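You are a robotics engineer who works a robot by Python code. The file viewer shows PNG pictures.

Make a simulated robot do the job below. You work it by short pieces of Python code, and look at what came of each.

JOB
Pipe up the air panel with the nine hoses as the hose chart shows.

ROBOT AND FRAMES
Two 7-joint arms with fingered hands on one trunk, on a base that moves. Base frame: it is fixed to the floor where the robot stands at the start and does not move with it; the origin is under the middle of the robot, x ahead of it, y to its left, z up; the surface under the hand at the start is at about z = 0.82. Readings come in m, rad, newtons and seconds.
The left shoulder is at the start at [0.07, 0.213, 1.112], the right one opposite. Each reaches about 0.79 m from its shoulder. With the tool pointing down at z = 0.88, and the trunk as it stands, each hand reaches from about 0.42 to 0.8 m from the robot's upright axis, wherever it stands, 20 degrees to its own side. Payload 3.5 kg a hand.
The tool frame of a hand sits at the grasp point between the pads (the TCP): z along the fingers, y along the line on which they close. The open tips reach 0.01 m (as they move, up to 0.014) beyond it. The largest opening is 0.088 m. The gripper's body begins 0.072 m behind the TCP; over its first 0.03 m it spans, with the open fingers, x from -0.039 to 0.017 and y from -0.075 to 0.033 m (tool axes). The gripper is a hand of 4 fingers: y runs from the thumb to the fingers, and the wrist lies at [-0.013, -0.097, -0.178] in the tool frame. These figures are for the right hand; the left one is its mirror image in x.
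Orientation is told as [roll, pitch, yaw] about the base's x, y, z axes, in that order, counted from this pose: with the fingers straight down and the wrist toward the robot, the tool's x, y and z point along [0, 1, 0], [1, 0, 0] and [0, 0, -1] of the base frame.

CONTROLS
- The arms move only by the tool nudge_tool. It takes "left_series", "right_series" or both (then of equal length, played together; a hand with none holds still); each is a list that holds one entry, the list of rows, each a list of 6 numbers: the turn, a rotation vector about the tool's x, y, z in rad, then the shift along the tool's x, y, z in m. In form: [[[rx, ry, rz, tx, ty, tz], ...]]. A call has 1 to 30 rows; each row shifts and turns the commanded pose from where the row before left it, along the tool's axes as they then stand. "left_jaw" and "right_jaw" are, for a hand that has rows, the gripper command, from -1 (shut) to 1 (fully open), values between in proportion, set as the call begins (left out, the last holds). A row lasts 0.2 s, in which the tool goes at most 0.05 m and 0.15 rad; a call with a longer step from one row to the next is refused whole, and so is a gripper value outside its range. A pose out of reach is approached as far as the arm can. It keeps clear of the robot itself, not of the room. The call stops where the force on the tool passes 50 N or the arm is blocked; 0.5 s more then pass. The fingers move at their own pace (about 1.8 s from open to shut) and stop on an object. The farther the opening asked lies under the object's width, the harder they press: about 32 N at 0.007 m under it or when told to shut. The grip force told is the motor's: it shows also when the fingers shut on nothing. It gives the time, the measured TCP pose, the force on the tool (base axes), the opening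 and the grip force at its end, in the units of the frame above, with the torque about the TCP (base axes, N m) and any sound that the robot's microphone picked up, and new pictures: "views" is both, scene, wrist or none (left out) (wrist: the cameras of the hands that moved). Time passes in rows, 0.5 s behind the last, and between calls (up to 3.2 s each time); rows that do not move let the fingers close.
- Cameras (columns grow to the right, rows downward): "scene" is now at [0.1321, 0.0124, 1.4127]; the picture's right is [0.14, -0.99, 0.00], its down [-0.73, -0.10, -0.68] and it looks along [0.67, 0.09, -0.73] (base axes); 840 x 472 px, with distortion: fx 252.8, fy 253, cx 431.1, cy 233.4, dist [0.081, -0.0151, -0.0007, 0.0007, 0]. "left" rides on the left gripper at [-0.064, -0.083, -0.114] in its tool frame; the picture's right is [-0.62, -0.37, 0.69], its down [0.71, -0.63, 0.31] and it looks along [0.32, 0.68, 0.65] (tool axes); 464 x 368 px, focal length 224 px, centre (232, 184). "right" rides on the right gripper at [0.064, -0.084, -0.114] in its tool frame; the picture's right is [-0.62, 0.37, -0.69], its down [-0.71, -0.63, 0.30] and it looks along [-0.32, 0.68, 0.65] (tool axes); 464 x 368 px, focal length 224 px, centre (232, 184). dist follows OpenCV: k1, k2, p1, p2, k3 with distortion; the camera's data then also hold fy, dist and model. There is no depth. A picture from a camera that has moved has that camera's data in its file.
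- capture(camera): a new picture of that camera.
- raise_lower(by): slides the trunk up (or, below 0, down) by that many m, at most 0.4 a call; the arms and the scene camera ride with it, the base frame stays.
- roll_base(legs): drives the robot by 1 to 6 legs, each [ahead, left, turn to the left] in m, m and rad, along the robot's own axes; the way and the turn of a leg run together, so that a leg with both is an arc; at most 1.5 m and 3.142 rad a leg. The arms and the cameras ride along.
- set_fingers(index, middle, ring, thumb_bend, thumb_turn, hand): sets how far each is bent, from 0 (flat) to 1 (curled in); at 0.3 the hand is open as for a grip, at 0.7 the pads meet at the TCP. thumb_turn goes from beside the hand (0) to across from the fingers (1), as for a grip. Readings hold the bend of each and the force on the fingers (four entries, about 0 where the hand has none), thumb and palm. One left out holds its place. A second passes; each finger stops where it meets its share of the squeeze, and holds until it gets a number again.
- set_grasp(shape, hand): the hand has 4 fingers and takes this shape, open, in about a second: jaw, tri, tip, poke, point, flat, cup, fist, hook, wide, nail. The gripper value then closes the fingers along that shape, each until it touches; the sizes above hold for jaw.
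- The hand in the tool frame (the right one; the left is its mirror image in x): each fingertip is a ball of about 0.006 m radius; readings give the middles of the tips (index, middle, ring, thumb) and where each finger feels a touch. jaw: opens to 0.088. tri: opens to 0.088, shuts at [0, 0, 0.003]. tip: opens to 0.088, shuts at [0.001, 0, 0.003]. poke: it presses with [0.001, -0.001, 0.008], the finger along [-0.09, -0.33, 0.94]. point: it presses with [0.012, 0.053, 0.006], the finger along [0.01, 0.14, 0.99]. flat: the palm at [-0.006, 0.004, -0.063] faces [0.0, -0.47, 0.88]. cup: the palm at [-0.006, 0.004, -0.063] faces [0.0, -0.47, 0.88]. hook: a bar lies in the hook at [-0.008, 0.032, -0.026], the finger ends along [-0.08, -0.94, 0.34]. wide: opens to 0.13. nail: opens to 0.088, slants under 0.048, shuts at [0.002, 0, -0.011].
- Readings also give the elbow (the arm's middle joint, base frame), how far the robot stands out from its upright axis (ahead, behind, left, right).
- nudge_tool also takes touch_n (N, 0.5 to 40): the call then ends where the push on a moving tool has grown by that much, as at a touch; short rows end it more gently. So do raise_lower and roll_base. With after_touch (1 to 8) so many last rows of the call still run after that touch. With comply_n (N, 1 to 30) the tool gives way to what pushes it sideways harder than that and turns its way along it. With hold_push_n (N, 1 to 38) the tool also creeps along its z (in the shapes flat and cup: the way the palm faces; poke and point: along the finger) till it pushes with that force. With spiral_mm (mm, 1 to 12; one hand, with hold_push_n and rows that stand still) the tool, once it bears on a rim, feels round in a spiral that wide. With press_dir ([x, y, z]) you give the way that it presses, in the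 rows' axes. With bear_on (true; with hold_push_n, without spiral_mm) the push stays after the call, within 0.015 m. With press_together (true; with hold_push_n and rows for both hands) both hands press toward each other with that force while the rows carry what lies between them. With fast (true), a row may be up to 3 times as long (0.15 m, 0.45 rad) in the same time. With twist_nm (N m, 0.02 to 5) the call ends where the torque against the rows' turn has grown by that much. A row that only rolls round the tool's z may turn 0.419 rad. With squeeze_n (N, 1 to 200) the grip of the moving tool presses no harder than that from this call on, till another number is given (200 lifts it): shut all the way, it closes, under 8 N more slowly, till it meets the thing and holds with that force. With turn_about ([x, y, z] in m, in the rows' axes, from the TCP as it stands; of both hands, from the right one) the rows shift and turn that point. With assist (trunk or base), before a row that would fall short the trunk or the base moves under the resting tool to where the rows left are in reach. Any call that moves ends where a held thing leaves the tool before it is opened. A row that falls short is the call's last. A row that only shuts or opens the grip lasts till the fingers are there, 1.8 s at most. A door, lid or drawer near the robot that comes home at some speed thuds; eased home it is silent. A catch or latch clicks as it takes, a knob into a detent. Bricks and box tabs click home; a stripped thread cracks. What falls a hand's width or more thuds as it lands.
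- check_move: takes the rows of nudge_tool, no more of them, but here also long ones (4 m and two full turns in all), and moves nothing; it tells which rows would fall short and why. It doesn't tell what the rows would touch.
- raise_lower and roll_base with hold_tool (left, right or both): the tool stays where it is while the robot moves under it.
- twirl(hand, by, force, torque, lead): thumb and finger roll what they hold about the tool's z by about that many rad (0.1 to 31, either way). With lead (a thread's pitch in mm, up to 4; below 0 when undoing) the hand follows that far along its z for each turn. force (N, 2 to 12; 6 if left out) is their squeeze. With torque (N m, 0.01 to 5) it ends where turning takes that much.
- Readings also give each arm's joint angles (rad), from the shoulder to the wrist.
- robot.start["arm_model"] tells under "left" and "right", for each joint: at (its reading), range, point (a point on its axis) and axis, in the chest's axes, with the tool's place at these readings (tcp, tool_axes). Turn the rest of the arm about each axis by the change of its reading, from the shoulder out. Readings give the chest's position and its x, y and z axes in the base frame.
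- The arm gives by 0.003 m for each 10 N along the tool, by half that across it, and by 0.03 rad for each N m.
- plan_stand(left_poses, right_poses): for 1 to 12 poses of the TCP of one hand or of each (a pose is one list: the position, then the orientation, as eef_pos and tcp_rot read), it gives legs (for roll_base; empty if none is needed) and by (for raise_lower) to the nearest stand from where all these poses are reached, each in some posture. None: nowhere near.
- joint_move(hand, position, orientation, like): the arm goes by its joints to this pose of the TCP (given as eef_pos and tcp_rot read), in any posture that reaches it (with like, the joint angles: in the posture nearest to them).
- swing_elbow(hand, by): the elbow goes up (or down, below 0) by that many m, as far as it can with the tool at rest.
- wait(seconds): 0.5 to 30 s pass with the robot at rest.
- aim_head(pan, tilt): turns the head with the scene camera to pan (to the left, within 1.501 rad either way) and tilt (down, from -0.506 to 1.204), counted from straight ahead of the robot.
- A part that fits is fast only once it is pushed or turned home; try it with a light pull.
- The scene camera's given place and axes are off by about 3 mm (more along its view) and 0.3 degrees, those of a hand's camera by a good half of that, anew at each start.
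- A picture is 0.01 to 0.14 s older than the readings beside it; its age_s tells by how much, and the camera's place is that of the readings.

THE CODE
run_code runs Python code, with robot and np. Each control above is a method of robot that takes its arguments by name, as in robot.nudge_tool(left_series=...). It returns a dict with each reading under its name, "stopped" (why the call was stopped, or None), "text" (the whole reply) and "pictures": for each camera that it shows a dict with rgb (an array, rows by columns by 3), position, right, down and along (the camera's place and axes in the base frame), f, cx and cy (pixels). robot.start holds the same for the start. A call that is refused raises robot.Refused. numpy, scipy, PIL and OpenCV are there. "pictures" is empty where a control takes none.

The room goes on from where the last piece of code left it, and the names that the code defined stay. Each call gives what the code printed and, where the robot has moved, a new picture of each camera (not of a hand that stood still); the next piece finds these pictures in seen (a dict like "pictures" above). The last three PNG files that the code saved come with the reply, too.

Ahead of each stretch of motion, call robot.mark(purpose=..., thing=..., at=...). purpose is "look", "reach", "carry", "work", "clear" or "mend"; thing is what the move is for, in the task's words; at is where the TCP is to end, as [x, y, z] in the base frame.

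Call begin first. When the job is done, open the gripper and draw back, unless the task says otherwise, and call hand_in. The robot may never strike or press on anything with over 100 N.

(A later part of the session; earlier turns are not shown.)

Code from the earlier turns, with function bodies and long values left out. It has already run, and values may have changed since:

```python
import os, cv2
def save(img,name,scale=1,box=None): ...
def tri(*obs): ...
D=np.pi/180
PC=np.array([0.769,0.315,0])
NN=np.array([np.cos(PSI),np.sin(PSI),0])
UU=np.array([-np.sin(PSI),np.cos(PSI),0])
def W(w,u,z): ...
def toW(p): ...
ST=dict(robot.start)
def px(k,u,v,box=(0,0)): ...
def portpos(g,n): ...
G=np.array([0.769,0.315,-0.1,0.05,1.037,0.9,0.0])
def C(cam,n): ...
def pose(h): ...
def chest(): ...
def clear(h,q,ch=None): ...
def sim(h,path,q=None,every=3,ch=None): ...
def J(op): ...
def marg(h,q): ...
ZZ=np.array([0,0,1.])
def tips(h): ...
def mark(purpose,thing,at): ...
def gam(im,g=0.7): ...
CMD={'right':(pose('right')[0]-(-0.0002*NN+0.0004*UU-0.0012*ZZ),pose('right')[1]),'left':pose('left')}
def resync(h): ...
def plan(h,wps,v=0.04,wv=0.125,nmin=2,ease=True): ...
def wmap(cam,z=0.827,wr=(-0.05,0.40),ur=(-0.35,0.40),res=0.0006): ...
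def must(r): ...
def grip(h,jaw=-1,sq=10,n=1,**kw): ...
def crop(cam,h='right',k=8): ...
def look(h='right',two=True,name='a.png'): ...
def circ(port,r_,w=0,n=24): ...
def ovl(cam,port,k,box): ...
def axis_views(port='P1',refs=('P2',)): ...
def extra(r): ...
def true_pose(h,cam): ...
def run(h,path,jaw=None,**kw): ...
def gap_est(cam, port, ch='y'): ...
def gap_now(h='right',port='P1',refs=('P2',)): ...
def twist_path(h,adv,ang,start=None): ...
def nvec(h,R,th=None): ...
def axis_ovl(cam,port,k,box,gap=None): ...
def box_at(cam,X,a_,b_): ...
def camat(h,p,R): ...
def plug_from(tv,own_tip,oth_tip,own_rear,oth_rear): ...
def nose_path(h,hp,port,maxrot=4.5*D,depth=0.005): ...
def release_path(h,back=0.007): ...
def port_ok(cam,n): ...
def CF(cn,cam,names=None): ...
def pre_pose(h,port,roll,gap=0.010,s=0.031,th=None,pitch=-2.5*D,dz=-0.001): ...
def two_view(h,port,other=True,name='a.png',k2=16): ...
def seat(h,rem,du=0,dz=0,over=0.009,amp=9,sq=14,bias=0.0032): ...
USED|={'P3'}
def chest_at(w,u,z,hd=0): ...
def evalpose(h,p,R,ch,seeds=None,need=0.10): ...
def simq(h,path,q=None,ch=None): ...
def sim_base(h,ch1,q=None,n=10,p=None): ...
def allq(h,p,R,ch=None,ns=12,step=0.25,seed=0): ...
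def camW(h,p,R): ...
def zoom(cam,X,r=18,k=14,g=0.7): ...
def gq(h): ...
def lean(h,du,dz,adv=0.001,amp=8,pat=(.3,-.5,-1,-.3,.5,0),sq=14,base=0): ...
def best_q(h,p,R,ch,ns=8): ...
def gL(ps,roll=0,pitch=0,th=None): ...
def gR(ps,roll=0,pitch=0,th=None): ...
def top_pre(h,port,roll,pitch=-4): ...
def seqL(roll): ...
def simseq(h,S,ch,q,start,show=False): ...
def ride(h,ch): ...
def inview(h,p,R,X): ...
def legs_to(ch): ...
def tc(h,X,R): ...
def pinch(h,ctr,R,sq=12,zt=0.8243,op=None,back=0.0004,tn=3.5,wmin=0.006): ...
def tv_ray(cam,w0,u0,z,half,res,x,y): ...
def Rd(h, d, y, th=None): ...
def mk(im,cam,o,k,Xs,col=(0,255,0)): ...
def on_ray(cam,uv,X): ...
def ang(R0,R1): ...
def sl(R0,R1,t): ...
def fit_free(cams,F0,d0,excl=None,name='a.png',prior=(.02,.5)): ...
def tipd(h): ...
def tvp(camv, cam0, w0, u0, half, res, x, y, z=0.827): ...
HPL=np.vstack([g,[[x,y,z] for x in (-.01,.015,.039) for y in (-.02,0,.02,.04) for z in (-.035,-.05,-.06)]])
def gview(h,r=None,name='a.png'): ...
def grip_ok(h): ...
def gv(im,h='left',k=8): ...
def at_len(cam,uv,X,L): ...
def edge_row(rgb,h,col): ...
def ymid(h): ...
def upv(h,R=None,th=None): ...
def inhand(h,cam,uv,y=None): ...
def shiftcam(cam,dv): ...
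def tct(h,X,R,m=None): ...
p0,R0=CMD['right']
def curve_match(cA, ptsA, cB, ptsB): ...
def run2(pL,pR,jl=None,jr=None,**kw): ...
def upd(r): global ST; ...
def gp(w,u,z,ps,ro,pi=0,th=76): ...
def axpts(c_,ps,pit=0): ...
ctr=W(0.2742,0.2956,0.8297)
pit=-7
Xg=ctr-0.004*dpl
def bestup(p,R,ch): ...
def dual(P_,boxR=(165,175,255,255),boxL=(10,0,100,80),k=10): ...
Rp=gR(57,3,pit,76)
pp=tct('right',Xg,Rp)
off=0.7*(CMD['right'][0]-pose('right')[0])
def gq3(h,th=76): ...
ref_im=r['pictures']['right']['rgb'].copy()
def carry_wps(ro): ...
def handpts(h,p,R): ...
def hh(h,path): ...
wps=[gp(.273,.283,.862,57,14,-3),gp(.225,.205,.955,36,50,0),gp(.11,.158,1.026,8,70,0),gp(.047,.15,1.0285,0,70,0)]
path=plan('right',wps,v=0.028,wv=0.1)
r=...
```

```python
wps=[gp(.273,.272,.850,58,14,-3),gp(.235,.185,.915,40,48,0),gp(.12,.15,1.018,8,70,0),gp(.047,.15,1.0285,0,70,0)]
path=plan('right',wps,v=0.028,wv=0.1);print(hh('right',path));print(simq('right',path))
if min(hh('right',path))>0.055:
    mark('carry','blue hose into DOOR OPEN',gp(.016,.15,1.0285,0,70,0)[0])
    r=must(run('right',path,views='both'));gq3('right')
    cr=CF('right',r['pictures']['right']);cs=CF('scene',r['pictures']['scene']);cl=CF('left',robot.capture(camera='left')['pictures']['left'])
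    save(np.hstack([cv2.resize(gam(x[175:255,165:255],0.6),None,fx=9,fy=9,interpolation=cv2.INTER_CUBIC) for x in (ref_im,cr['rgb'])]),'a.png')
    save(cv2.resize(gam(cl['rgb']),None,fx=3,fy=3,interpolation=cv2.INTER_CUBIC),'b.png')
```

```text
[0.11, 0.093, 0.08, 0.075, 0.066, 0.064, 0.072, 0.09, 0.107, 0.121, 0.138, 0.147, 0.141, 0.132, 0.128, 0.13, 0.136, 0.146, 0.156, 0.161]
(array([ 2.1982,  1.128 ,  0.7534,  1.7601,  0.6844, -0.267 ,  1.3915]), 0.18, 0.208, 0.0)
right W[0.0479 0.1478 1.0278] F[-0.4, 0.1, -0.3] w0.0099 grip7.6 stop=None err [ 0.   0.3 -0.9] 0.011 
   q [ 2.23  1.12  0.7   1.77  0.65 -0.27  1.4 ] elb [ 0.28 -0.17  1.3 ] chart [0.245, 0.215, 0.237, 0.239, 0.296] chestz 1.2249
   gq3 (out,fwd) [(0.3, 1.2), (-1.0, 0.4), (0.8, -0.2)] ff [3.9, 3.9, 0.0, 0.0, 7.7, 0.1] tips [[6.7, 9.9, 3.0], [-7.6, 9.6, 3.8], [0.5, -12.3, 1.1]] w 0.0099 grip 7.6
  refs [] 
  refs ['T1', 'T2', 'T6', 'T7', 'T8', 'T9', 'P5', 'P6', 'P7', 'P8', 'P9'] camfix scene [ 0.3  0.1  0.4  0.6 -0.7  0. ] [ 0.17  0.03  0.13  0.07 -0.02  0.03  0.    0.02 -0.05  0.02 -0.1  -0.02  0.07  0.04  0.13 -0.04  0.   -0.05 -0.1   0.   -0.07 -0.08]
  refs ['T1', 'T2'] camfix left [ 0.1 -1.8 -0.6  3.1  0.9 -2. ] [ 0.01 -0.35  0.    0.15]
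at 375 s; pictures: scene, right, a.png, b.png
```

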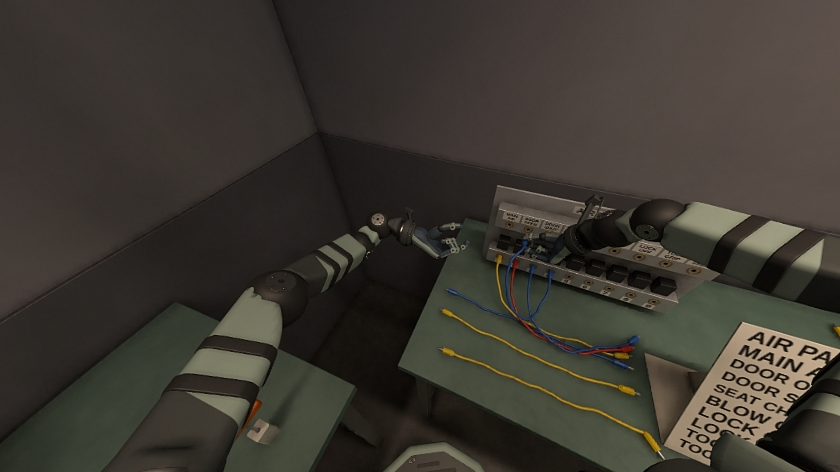

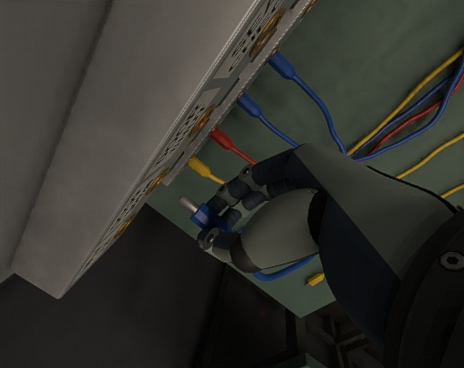

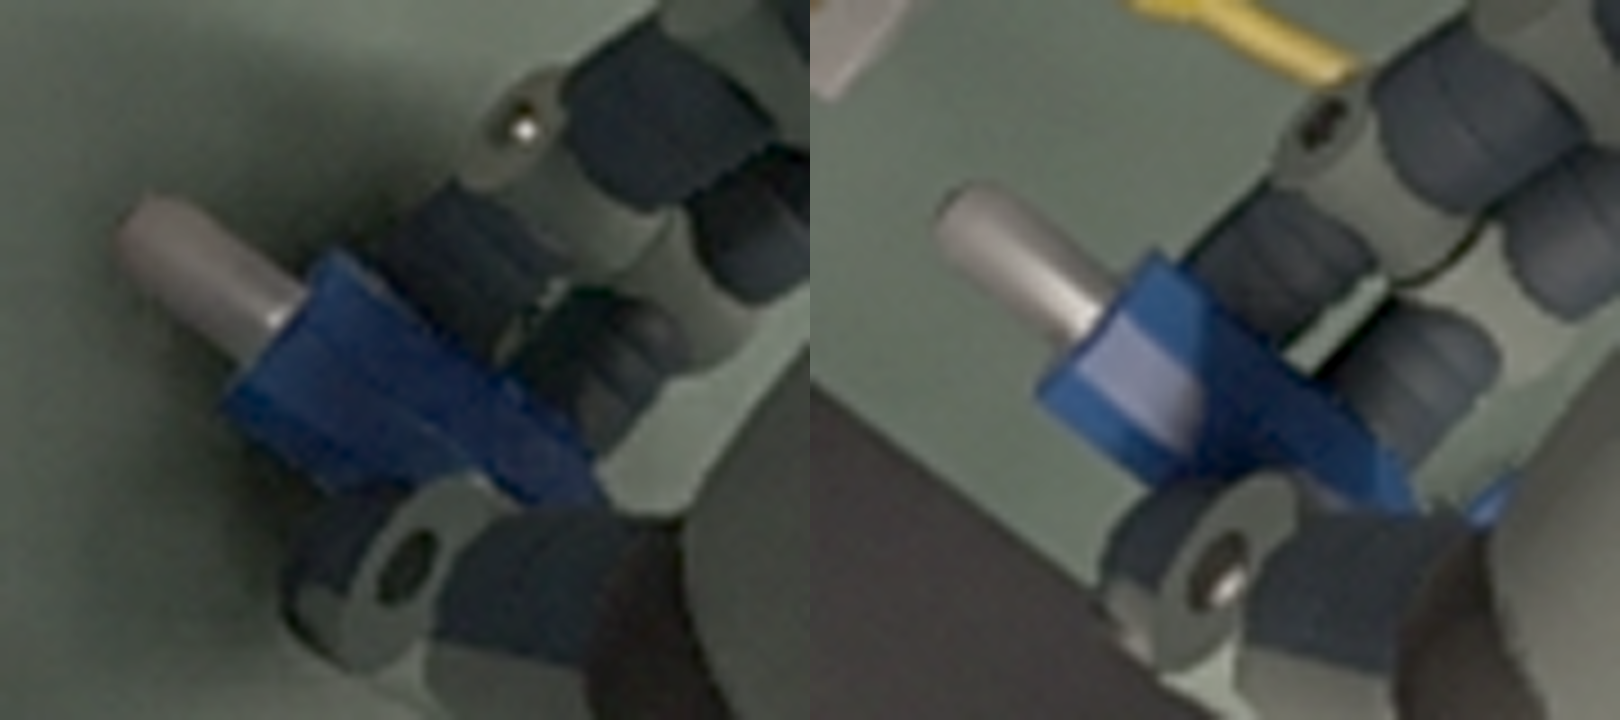

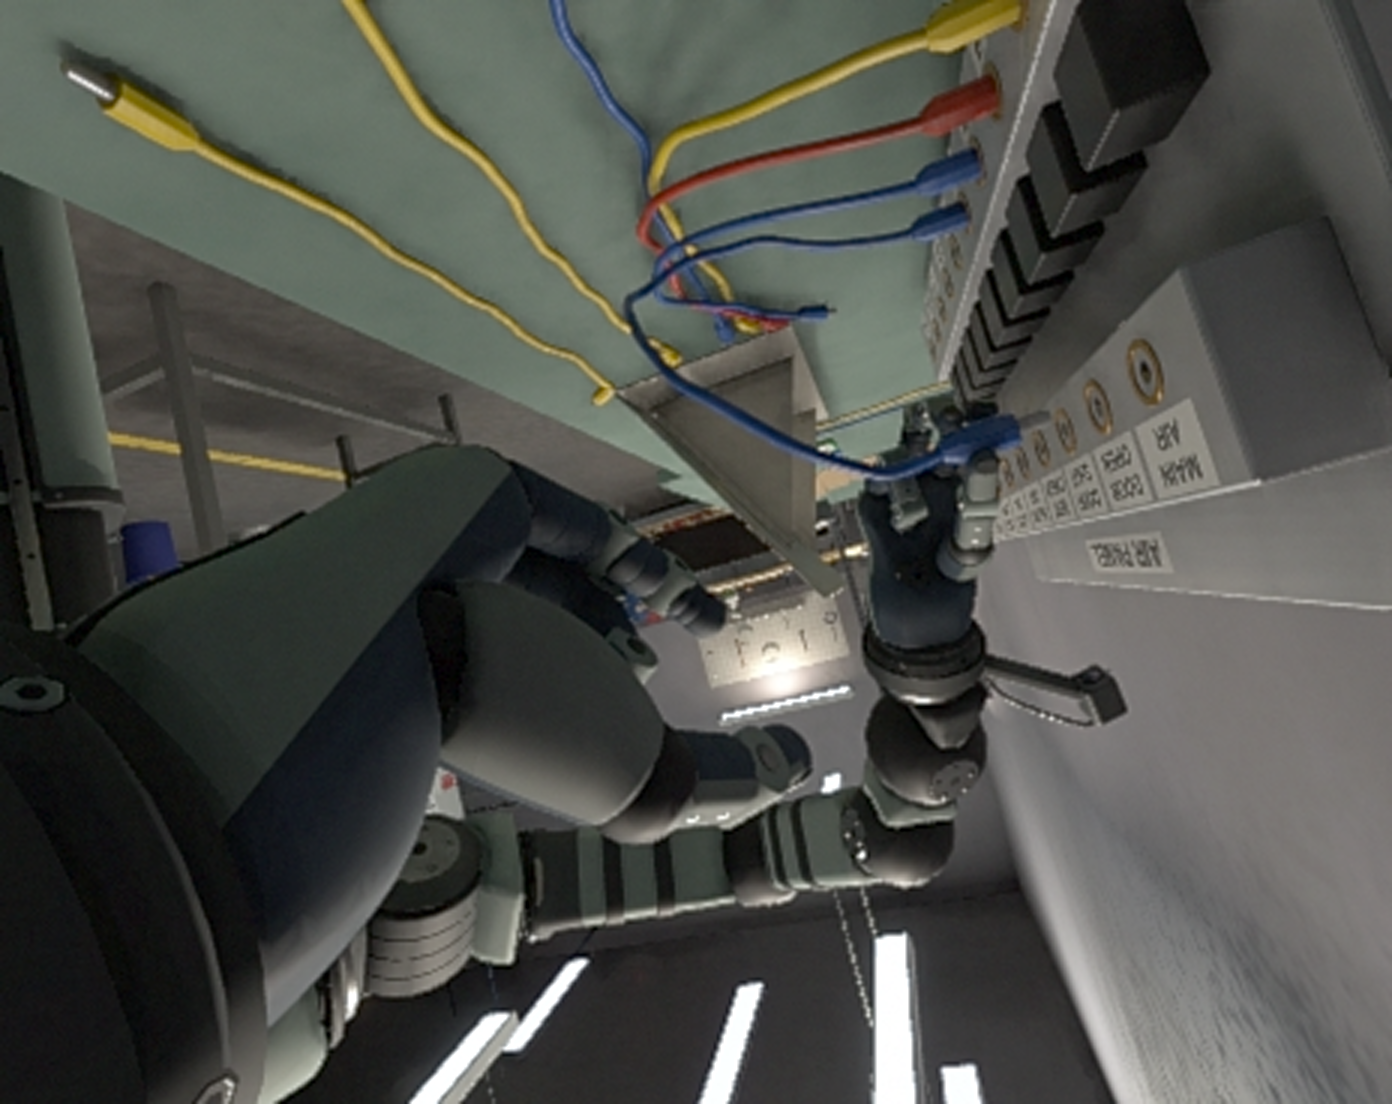

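```python
def ovl(cam,port,k,box,ws=np.arange(0,0.071,0.01),g=0.6):
    im=cv2.resize(gam(cam['rgb'][box[1]:box[3],box[0]:box[2]],g),None,fx=k,fy=k,interpolation=cv2.INTER_CUBIC)
    return mk(im,cam,box[:2],k,[portpos(G,port)-w*NN for w in ws])
def avgcap(n,k=1):
    return robot.capture(camera=n)['pictures'][n]
def three(port,cams,ks,pad=(10,10)):
    ims=[];bs=[]
    for c_,k in zip(cams,ks):
        b=box_at(c_,np.array([portpos(G,port),portpos(G,port)-0.07*NN]),*pad);bs.append(b);ims.append(ovl(c_,port,k,b))
    return ims,bs
ims,bs=three('T2',[cl,cr,cs],[14,9,24],(12,12));print(bs,[i.shape for i in ims])
save(ims[0],'a.png');save(ims[1],'b.png');save(ims[2],'c.png')
```

```text
[(294, 122, 377, 165), (145, 169, 252, 258), (512, 216, 539, 259)] [(602, 1162, 3), (801, 963, 3), (1032, 648, 3)]
at 375 s; pictures: a.png, b.png, c.png
```

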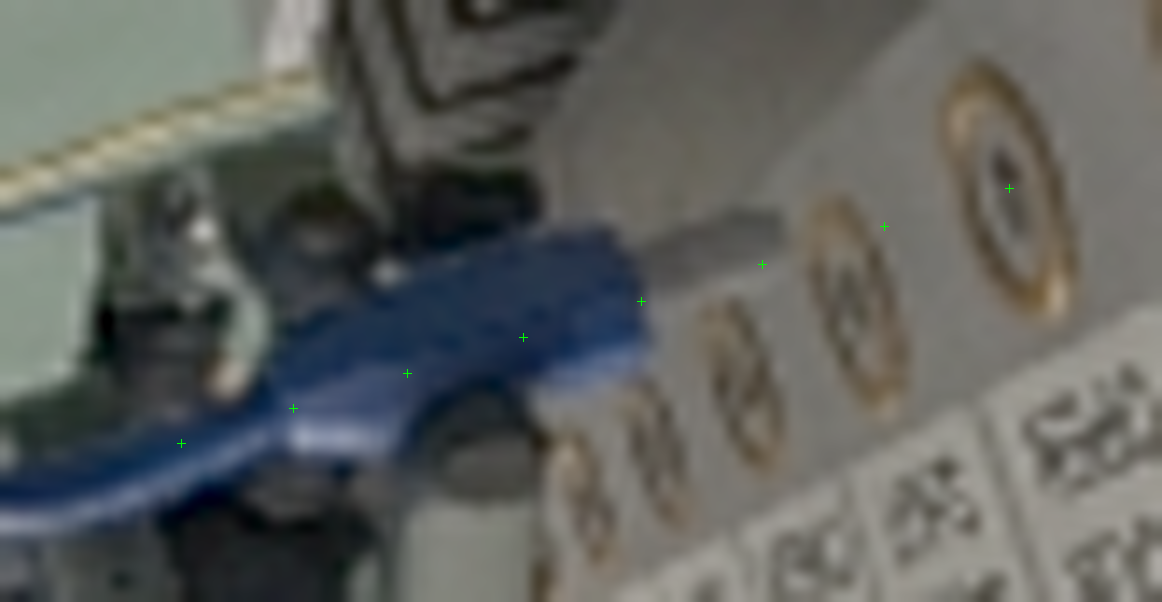

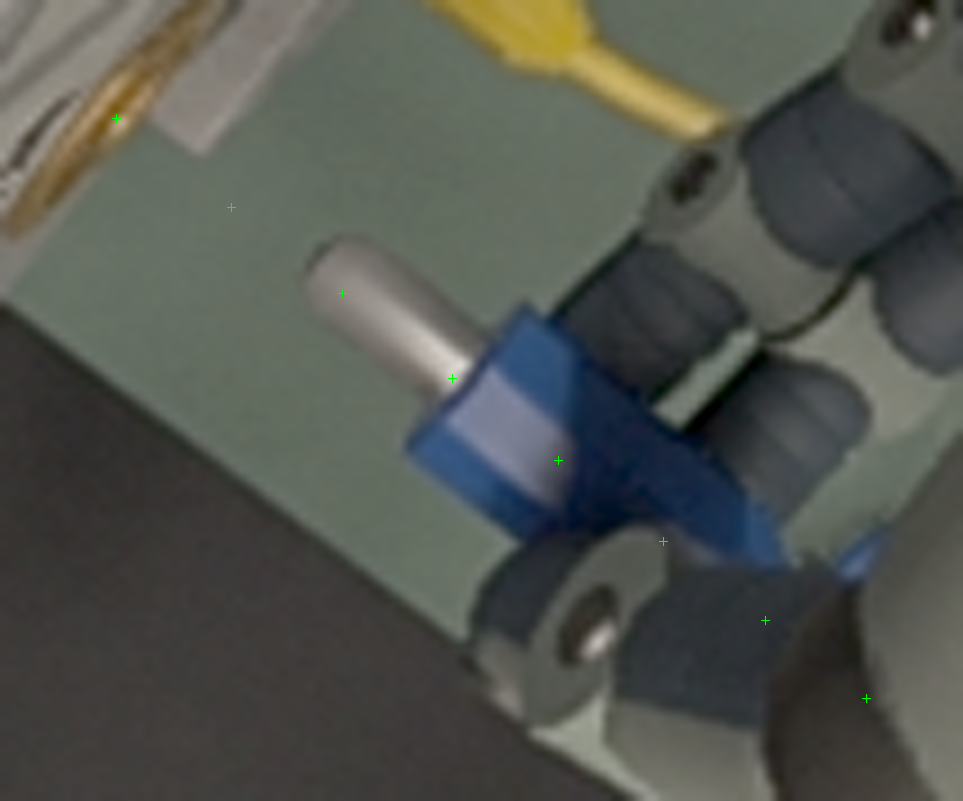

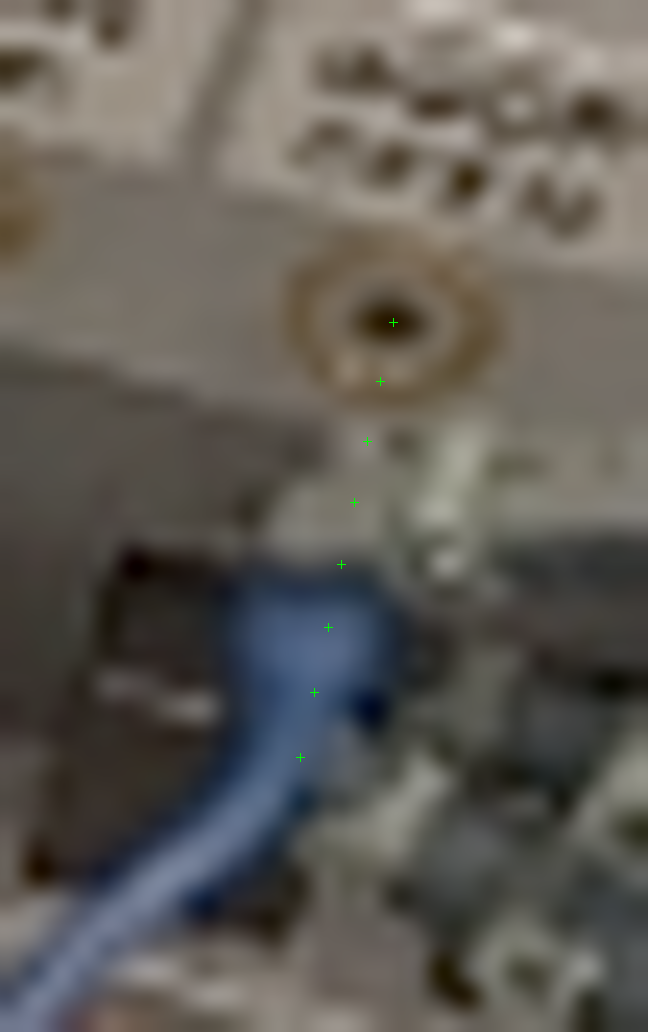

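```python
L_=lambda x,y:(cl,*px(14,x,y,bs[0][:2]));R_=lambda x,y:(cr,*px(9,x,y,bs[1][:2]));S_=lambda x,y:(cs,*px(24,x,y,bs[2][:2]))
for n,o in (('tip',[L_(790,238),R_(322,255)]),('front',[L_(632,287),R_(466,375)]),('rear',[L_(282,415),S_(303,690)]),('wide',[L_(355,392),S_(318,640)])):
    X,e=tri(*o);print(n,toW(X),e)
print(toW(tips('right')))
Xf,_=tri(L_(632,287),R_(466,375));F,M=fit_free([cr,cl],Xf,NN,name='a.png',excl=[[[(196,228),(225,226),(225,233),(250,233),(250,260),(196,260)],[(204,196),(240,196),(240,228),(230,226),(206,203)]],[[(322,150),(333,150),(333,165),(322,165)]]],prior=(.003,.2))
```

```text
tip [0.0172 0.1496 1.027 ] [0.0, 0.0]
front [0.0306 0.1501 1.0271] [0.0002, 0.0002]
rear [0.0611 0.1512 1.0291] [0.0002, 0.0002]
wide [0.0542 0.1508 1.0294] [0.0007, 0.0007]
[[0.0406 0.1458 1.0181]
 [0.0543 0.1498 1.0169]
 [0.0818 0.1037 1.0473]
 [0.0472 0.1529 1.0391]]
  F [0.0308 0.1505 1.0262] d [-0.9971 -0.0414 -0.0637] roll 3 cost 94.5
  F [0.0306 0.1503 1.0266] d [-0.9982 -0.0373 -0.0461] roll 5 cost 94.2
  F [0.0309 0.1513 1.0254] d [-0.9958 -0.0173 -0.0895] roll 3 cost 94.6
at 375 s; pictures: a.png
```

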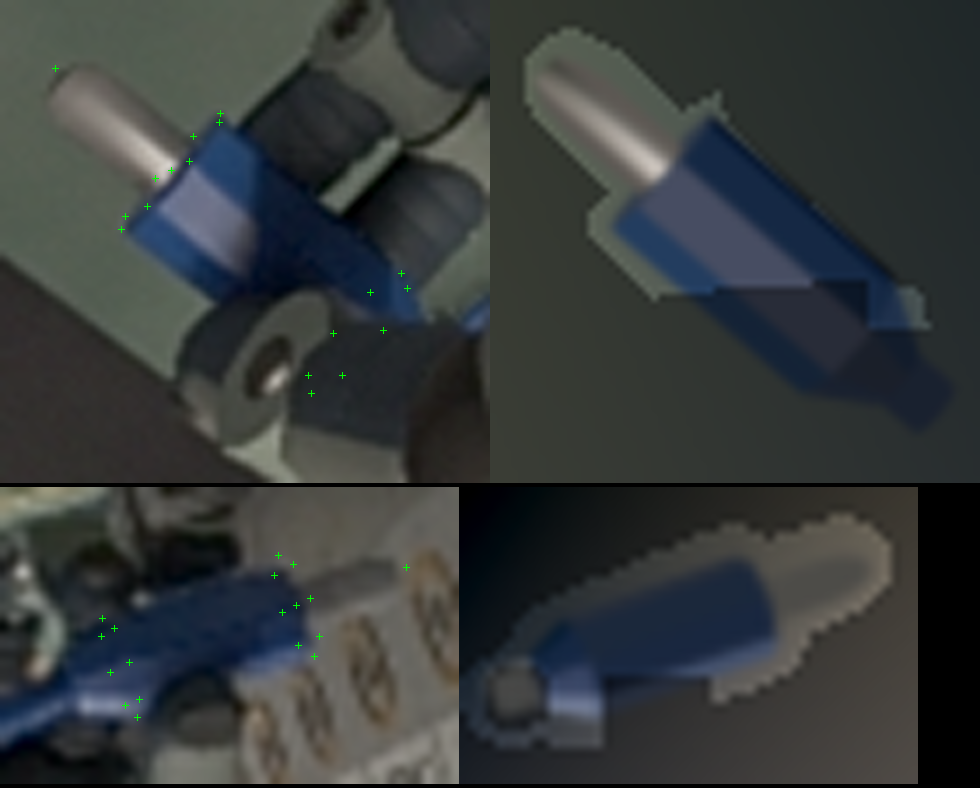

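```python
def mkhp(h,tipW,dW):
    p,R=pose(h);d=W(*dW)-PC;d/=np.linalg.norm(d);return dict(T=R.T@(W(*tipW)-p),d=R.T@d,p=p,R=R)
hp=mkhp('right',(0.017,0.1498,1.0267),(-0.998,-0.035,-0.045));print(hp['T'],hp['d'])
path=nose_path('right',hp,'T2',maxrot=3*D,depth=0.005)
r=run('right',path,touch_n=4,views='none' if False else 'wrist');gq3('right')
p,R=pose('right');print('tip now',toW(p+R@hp['T']))
cl=CF('left',robot.capture(camera='left')['pictures']['left'],['T1']);save(ovl(cl,'T2',14,bs[0]),'a.png')
```

```text
[0.0295 0.0005 0.0095] [0.9739 0.0593 0.2192]
right W[0.0273 0.146  1.0286] F[0.1, -0.2, 0.7] w0.0080 grip8.0 stop=None err [ 0.5 -0.8  0.1] 0.006 
   q [ 2.17  1.11  0.75  1.69  0.63 -0.29  1.31] elb [ 0.28 -0.17  1.29] chart [0.241, 0.213, 0.237, 0.241, 0.305] chestz 1.2277
   gq3 (out,fwd) [(-0.0, -0.2), (-0.7, 0.4), (1.9, 0.4)] ff [3.2, 4.4, 0.0, 0.0, 7.4, 0.0] tips [[6.9, 9.8, 3.8], [-7.6, 9.6, 3.8], [0.5, -12.3, 1.1]] w 0.008 grip 8.0
tip now [-0.0035  0.1491  1.0289]
  refs ['T1'] camfix left [ 0.1 -1.9 -0.6  3.7  0.8 -2.2] [ 0.01 -0.24]
at 377 s; pictures: scene, right, a.png
```

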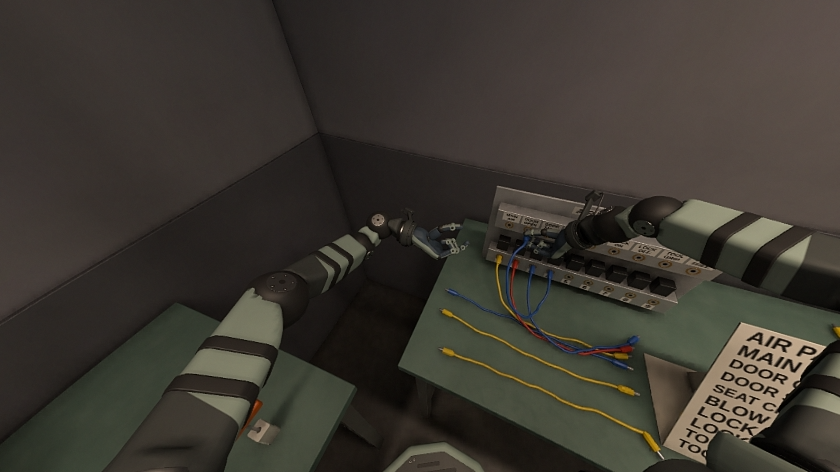

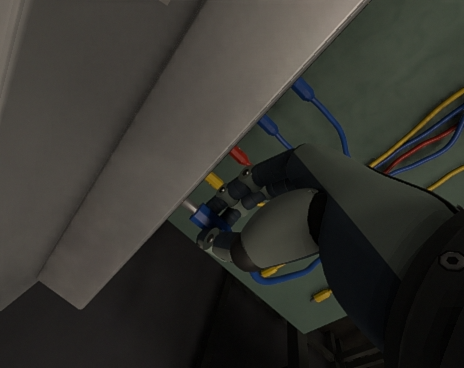

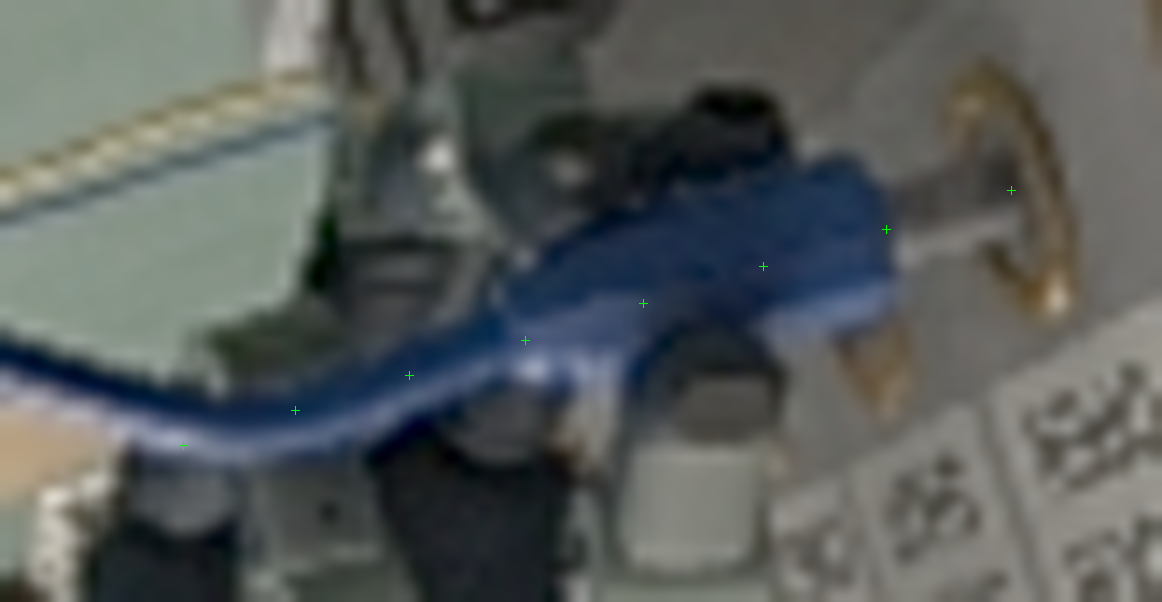

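```python
mark('work','blue hose into DOOR OPEN',gp(.016,.15,1.0285,0,70,0)[0])
def push(h,tot,sq=18,du=0,dz=0,step=0.002,tn=22,amp=0):
    adv=list(np.arange(step,tot,step))+[tot,tot];n=len(adv)
    path=twist_path(h,adv,[amp*np.sin(i*np.pi/2.5)*(i<n-1) for i in range(n)]);path=[(p+(du*UU+dz*ZZ)*min(1,(i+1)/2),R) for i,(p,R) in enumerate(path)]
    r=run(h,path,jaw=-1,squeeze_n=sq,touch_n=tn);extra(r);print('F w,u,z',toW(PC+np.array(ST[h+'_contact_force'])));gq3(h);return r
r=push('right',0.0165,du=0.0006)
p,R=pose('right');print('tip now',toW(p+R@hp['T']))
cl=CF('left',robot.capture(camera='left')['pictures']['left'],['T1']);save(ovl(cl,'T2',14,bs[0]),'a.png')
```

```text
right W[0.0163 0.1454 1.0284] F[-11.7, -0.1, 0.3] w0.0070 grip17.5 stop=None err [ 5.8 -1.8 -0.2] 0.007 
   q [ 2.13  1.06  0.75  1.6   0.61 -0.35  1.3 ] elb [ 0.27 -0.16  1.3 ] chart [0.243, 0.216, 0.242, 0.246, 0.313] chestz 1.2276
   extra: []
F w,u,z [11.6228 -1.3455  0.3   ]
   gq3 (out,fwd) [(-0.6, -0.2), (-1.0, 0.6), (-0.2, 0.7)] ff [9.4, 9.1, 0.1, 0.0, 18.7, 0.0] tips [[7.1, 8.0, 2.8], [-9.1, 7.5, 2.9], [-4.0, -11.9, 2.3]] w 0.007 grip 17.5
tip now [-0.0146  0.1485  1.0285]
  refs []
at 380 s; pictures: scene, right, a.png
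```

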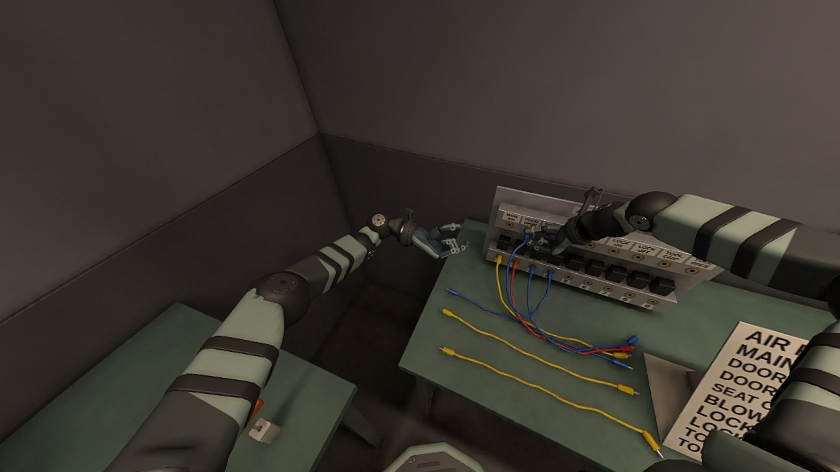

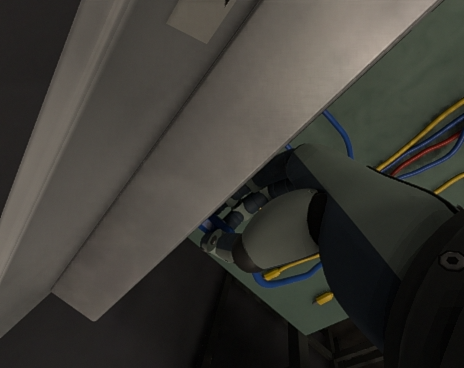

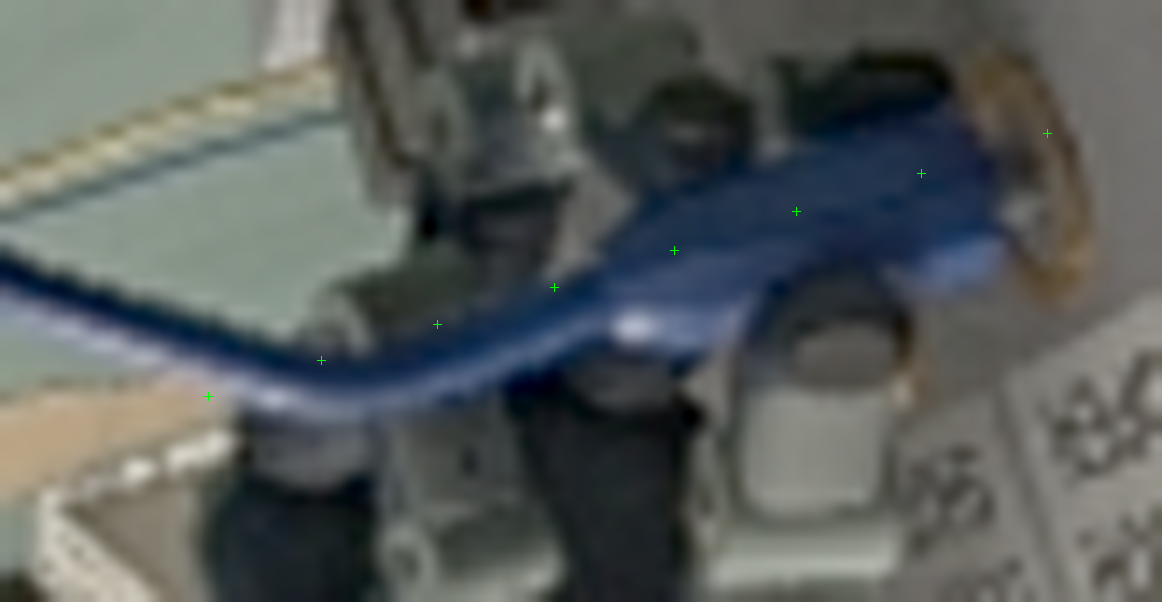

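```python
r=push('right',0.0045,sq=20,step=0.0015,tn=12,amp=4)
p,R=pose('right');print('tip now',toW(p+R@hp['T']),toW(tips('right')))
cl=C(robot.capture(camera='left')['pictures']['left'],'left');save(ovl(cl,'T2',14,bs[0]),'a.png')
```

```text
right W[0.013  0.1468 1.0287] F[-14.8, 0.1, -0.4] w0.0067 grip19.3 stop=None err [ 7.  -0.5  0.1] 0.010 
   q [ 2.13  1.05  0.75  1.58  0.61 -0.36  1.3 ] elb [ 0.27 -0.15  1.29] chart [0.242, 0.215, 0.241, 0.246, 0.314] chestz 1.2258
   >> heard: snap
   extra: ['heard: snap']
F w,u,z [14.7265 -1.4768 -0.4   ]
   gq3 (out,fwd) [(-0.4, 0.9), (1.1, -0.0), (0.0, -2.3)] ff [14.2, 8.7, 0.0, 0.0, 19.5, 0.0] tips [[8.2, 9.2, 3.3], [-7.8, 9.4, 2.5], [-0.7, -12.4, 2.5]] w 0.0067 grip 19.3
tip now [-0.0178  0.1499  1.0287] [[0.0038 0.1452 1.02  ]
 [0.0196 0.1473 1.0181]
 [0.0459 0.1015 1.0473]
 [0.0138 0.1534 1.0394]]
at 381 s; pictures: scene, a.png
```

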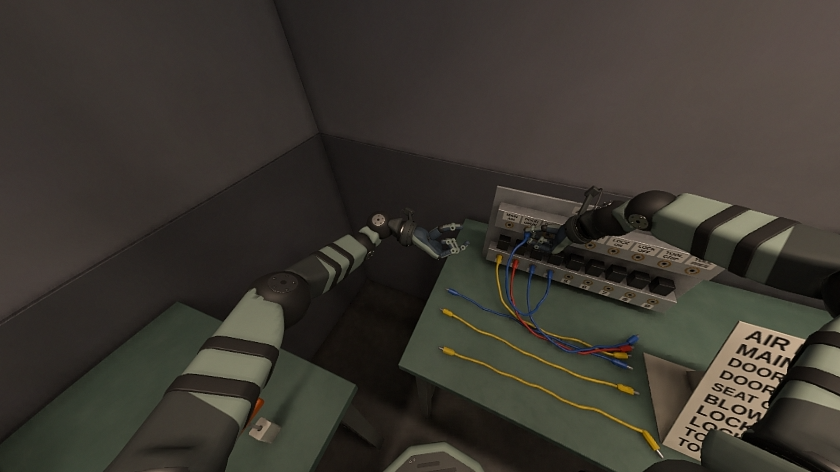

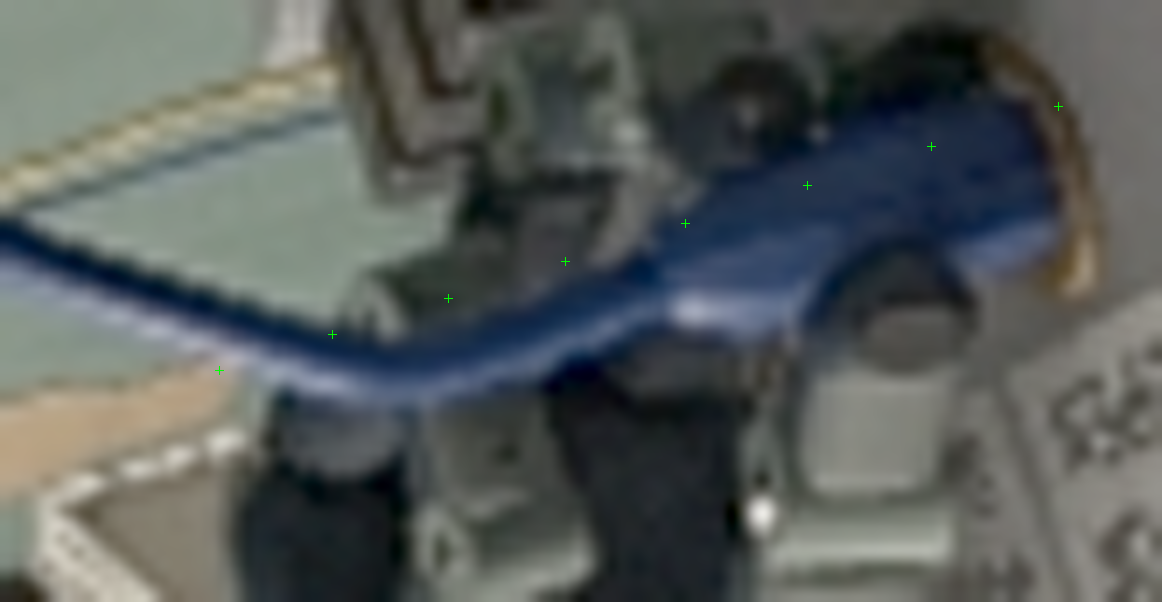

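```python
def release3(h,th=76,back=0.007,out=0.035):
    p0,R0_=CMD[h];nv=nvec(h,R0_,th*D);pm=pose(h)[0];lat=(pm-p0)-((pm-p0)@NN)*NN
    b_=max(back,(p0-pm)@NN+0.003);p0=p0+lat
    return [(p0-b_*NN,R0_),(p0-(b_+.002)*NN,R0_),(p0-(b_+.004)*NN+0.003*nv,R0_),(p0-(b_+.007)*NN+0.015*nv,R0_),(p0-(b_+.012)*NN+out*nv+0.006*ZZ,R0_)]
path=release3('right');mark('clear','blue hose in DOOR OPEN',path[-1][0])
r=must(run('right',path,jaw=J(0.026),views='both'));resync('right');USED.add('T2')
cl=C(robot.capture(camera='left')['pictures']['left'],'left');save(cv2.resize(gam(cl['rgb']),None,fx=2.5,fy=2.5,interpolation=cv2.INTER_CUBIC),'a.png')
def bestq(h,p,R,ch,ns=6):
    qs=allq(h,p,R,ch,ns=ns,step=0.15);qs=[x for x in qs if min(clear(h,x,ch)[:3])>0.085]
    if not qs: return None
    x=max(qs,key=lambda x:marg(h,x));return np.round(x,2),round(float(marg(h,x)),2)
Xt=portpos(G,'T3')-0.016*NN
for ro in (-20,-30):
  R=gL(0,ro,0,76);p=tct('left',Xt,R)
  for st in [(0.67,0.04,-20),(0.66,0.04,-35),(0.66,-0.05,-35),(0.66,0.04,-50),(0.66,-0.05,-50),(0.66,0.12,-50)]:
    print(ro,st,[bestq('left',p,R,chest_at(st[0],st[1],z,st[2]*D)) for z in (1.2,1.275)])
```

```text
right W[0.0273 0.1134 1.0496] F[0.1, -0.1, -0.2] w0.0273 grip0.0 stop=None err [ 0.  -0.4  3. ] 0.002 
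   q [ 2.29  1.18  0.72  1.68  0.75 -0.35  1.24] elb [ 0.29 -0.19  1.29] chart [0.244, 0.209, 0.222, 0.222, 0.284] chestz 1.2209
-20 (0.67, 0.04, -20) [(array([ 2.22,  0.13,  0.33,  1.29,  0.96, -0.66,  1.41]), 0.51), (array([ 2.08,  0.14,  0.31,  1.3 ,  0.84, -0.54,  1.52]), 0.54)]
-20 (0.66, 0.04, -35) [(array([ 2.47,  0.12, -0.3 ,  1.73,  0.32, -0.62,  1.79]), 0.49), (array([ 2.3 ,  0.46,  0.11,  1.67,  0.8 , -0.36,  1.61]), 0.66)]
-20 (0.66, -0.05, -35) [(array([ 2.45,  0.1 , -0.67,  1.8 , -0.03, -0.54,  1.76]), 0.5), (array([ 2.33,  0.24, -0.52,  1.78,  0.11, -0.37,  1.75]), 0.64)]
-20 (0.66, 0.04, -50) [(array([ 2.46,  0.1 , -0.87,  1.91, -0.13, -0.52,  1.89]), 0.5), (array([ 2.33,  0.23, -0.74,  1.9 , -0.04, -0.34,  1.92]), 0.61)]
-20 (0.66, -0.05, -50) [(array([-0.17,  2.49,  2.52,  1.89,  0.78, -0.35,  1.32]), 0.04), (array([-0.46,  2.49,  2.46,  1.9 ,  0.46, -0.23,  1.49]), 0.08)]
-20 (0.66, 0.12, -50) [(array([ 2.49,  0.11, -0.56,  1.82,  0.13, -0.62,  1.97]), 0.47), (array([ 2.35,  0.24, -0.43,  1.81,  0.24, -0.45,  1.98]), 0.62)]
-30 (0.67, 0.04, -20) [(array([ 2.28,  0.27,  0.34,  1.39,  0.8 , -0.62,  1.47]), 0.67), (array([ 2.12,  0.3 ,  0.38,  1.38,  0.75, -0.47,  1.51]), 0.7)]
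-30 (0.66, 0.04, -35) [(array([ 2.48,  0.08, -0.53,  1.77, -0.11, -0.57,  1.94]), 0.48), (array([ 2.35,  0.24, -0.34,  1.76,  0.1 , -0.4 ,  1.87]), 0.62)]
-30 (0.66, -0.05, -35) [(array([ 2.44,  0.14, -0.82,  1.79, -0.33, -0.51,  1.82]), 0.52), (array([ 2.32,  0.26, -0.67,  1.78, -0.2 , -0.35,  1.79]), 0.64)]
-30 (0.66, 0.04, -50) [None, None]
-30 (0.66, -0.05, -50) [(array([ 0.03,  2.39,  2.43,  1.87,  0.76, -0.38,  1.24]), 0.13), (array([ 0.47,  1.92,  2.37,  1.79,  1.23, -0.01,  1.06]), 0.2)]
-30 (0.66, 0.12, -50) [(array([ 2.46,  0.07, -0.79,  1.86, -0.29, -0.53,  2.09]), 0.47), (array([ 2.36,  0.23, -0.61,  1.86, -0.09, -0.36,  2.04]), 0.61)]
at 383 s; pictures: scene, right, a.png
```

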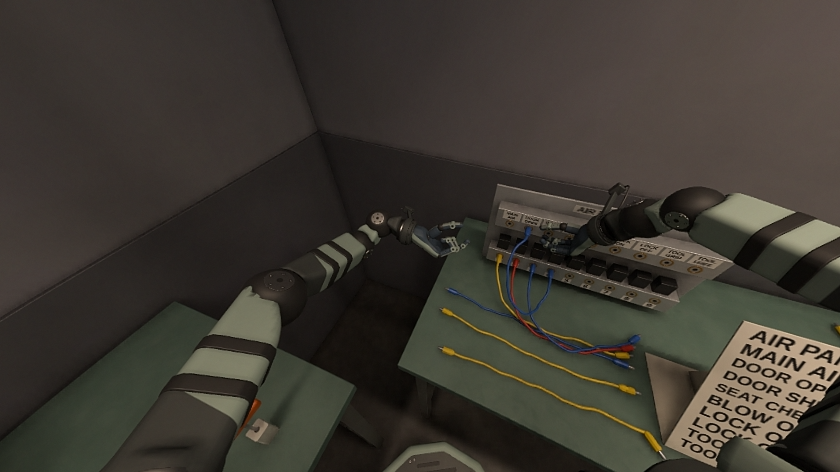

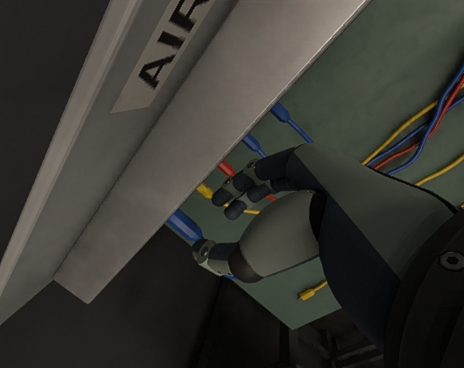

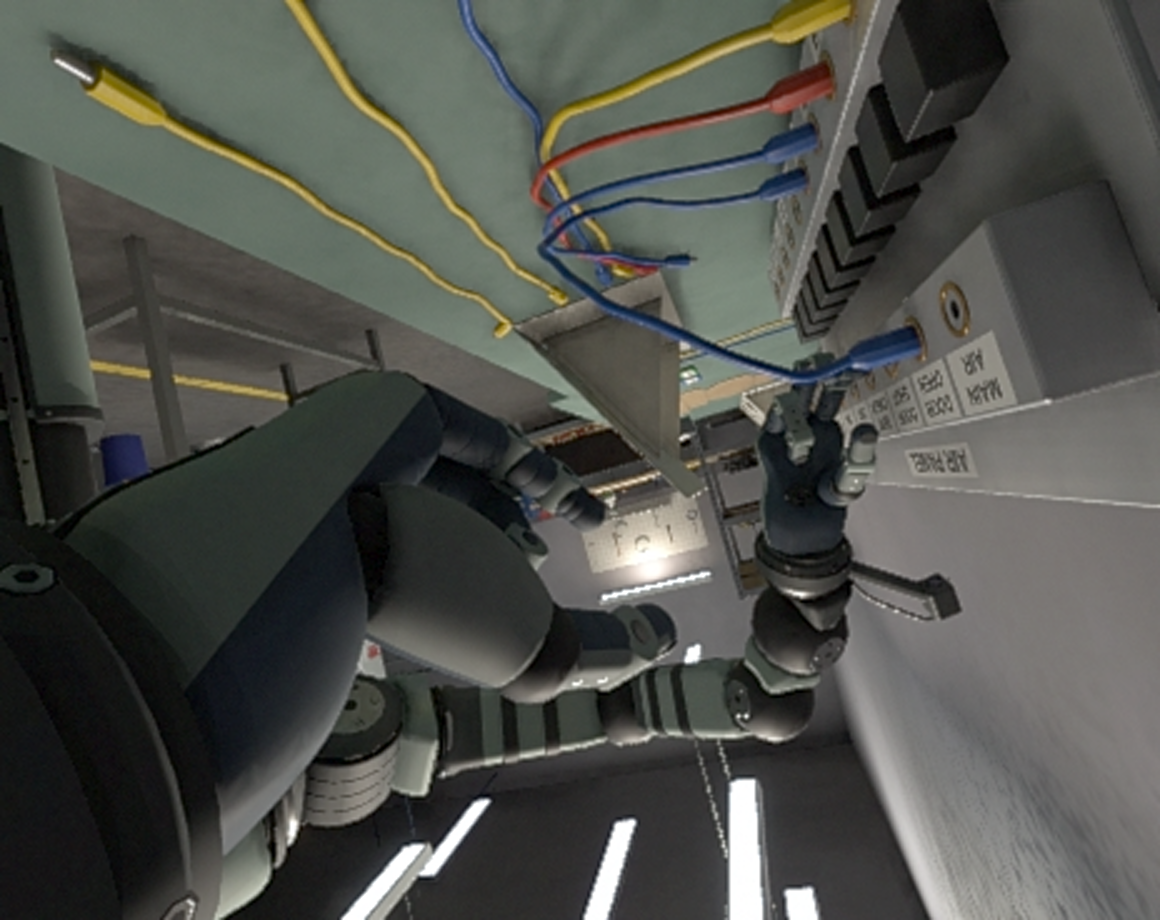

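```python
def gl(w,u,z,ps,ro,pi=0,th=76): R=gL(ps,ro,pi,th);return (tct('left',W(w,u,z),R),R)
def unride(pz,ch):
    o0,R0=chest();Q=R0@ch[1].T;return (o0+Q@(pz[0]-ch[0]),Q@pz[1])
cs=CF('scene',r['pictures']['scene']);save(wmap(cs,wr=(-0.02,0.42),ur=(-0.25,0.42),res=0.0005),'a.png')
ch=chest_at(0.675,0.04,chest()[0][2],-20*D)
resync('left');A=unride(gl(0.16,-0.02,1.10,-70,-15,0,46),ch);print('A',toW(A[0]),ang(CMD['left'][1],A[1])/D)
pL=plan('left',[A],v=0.04,wv=0.14);qL=sim('left',pL,every=3)
Rpk=R0.copy();ppk=W(0.072,-0.215,1.15)   # earlier side-camera pose
pR=plan('right',[(W(0.07,0.03,1.12),sl(CMD['right'][1],Rpk,0.25)),(ppk,Rpk)],v=0.04,wv=0.14);qR=sim('right',pR,every=4)
a_=sim_base('right',ch,qR,p=pR[-1]);print(np.round(a_[0],2),a_[1:])
S=[('hover',[gl(.11,-.14,.93,-70,-5,0,46),gl(.094,-.172,.86,-68,0,0,46)]),('pick',[gl(.094,-.172,.827,-68,0,0,46)]),('shift',[gl(.10,-.14,.84,-75,0,0,46),gl(.10,-.085,.828,-85,0,0,46)]),
   ('tri',[gl(.10,-.085,.86,-85,0,0,60),gl(.10,-.085,.828,-85,0,0,76)]),('T4',[gl(.11,-.08,.87,-80,-10),gl(.12,-.02,.98,-40,-35),gl(.05,.05,1.0285,0,-40),gl(.017,.05,1.0285,0,-40)])]
simseq('left',S,ch,qL,gl(0.16,-0.02,1.10,-70,-15,0,46),show=True)
```

```text
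refs ['T1', 'T3', 'T6', 'T7', 'T8', 'T9', 'P5', 'P6', 'P7', 'P8', 'P9'] camfix scene [ 0.3  0.   0.4  0.3 -0.7 -0. ] [ 0.19  0.05  0.12  0.04  0.06 -0.04 -0.02  0.06 -0.14 -0.03 -0.11 -0.01  0.06  0.01  0.07  0.03  0.11 -0.02 -0.08 -0.03 -0.07 -0.05]
A [0.2826 0.4952 1.0997] 114.8795425613138
2 [ 1.76  0.16  0.58  1.01 -0.94 -0.93  2.39] e0.000 m0.53 elb [0.47 0.54 1.25] chart [0.788, 0.766, 0.719, 0.527, 0.675]
5 [ 2.15  0.07  0.15  1.36 -0.9  -0.67  2.09] e0.000 m0.47 elb [0.48 0.51 1.36] chart [0.79, 0.792, 0.74, 0.569, 0.696]
8 [ 2.43 -0.1  -0.09  1.68 -0.8  -0.42  1.78] e0.000 m0.30 elb [0.51 0.45 1.42] chart [0.79, 0.792, 0.749, 0.612, 0.705]
11 [ 2.62 -0.28 -0.21  1.97 -0.69 -0.12  1.5 ] e0.000 m0.12 elb [0.53 0.38 1.45] chart [0.776, 0.774, 0.751, 0.656, 0.705]
14 [ 2.72 -0.38 -0.23  2.22 -0.55  0.24  1.27] e0.000 m0.02 elb [0.54 0.34 1.46] chart [0.762, 0.76, 0.753, 0.697, 0.702]
15 [ 2.73 -0.38 -0.23  2.25 -0.52  0.29  1.24] e0.000 m0.02 elb [0.54 0.34 1.46] chart [0.763, 0.76, 0.753, 0.702, 0.702]
3 [ 2.74  1.48  0.69  1.84  1.18 -0.23  0.64] e0.000 m0.22 elb [ 0.34 -0.25  1.25] chart [0.251, 0.225, 0.208, 0.203, 0.265]
7 [ 2.83  1.74  0.94  1.75  1.45 -0.12 -0.15] e0.003 m0.02 elb [ 0.37 -0.26  1.19] chart [0.236, 0.213, 0.187, 0.158, 0.235]
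11 [ 2.5   1.81  1.36  1.54  1.45 -0.24 -0.96] e0.001 m0.02 elb [ 0.39 -0.27  1.18] chart [0.254, 0.22, 0.184, 0.118, 0.198]
15 [ 1.91  1.72  1.83  1.08  1.45 -0.56 -1.85] e0.005 m0.02 elb [ 0.39 -0.28  1.22] chart [0.272, 0.229, 0.178, 0.108, 0.169]
17 [ 1.07  1.7   2.49  0.88  1.44 -0.79 -2.13] e0.000 m0.02 elb [ 0.38 -0.27  1.25] chart [0.279, 0.235, 0.175, 0.106, 0.16]
[ 1.74  0.15  1.62  0.35  1.   -0.88 -1.8 ] (0.02, 0.175, 0.0)
hover [ 1.73 -0.38  0.23  1.35  0.5   0.54  1.38] 0.02 0.115 0.0
pick [ 1.61 -0.38  0.2   1.24  0.49  0.55  1.35] 0.02 0.114 0.0
shift [ 1.69 -0.31 -0.22  1.53 -0.24  0.8   1.03] 0.04 0.136 0.0
tri [ 1.82 -0.38  0.02  1.45  0.26  0.25  0.9 ] 0.02 0.16 0.0
T4 [ 2.27  0.18  0.18  1.41  0.34 -0.64  1.78] 0.05 0.159 0.0
at 383 s; pictures: a.png
```

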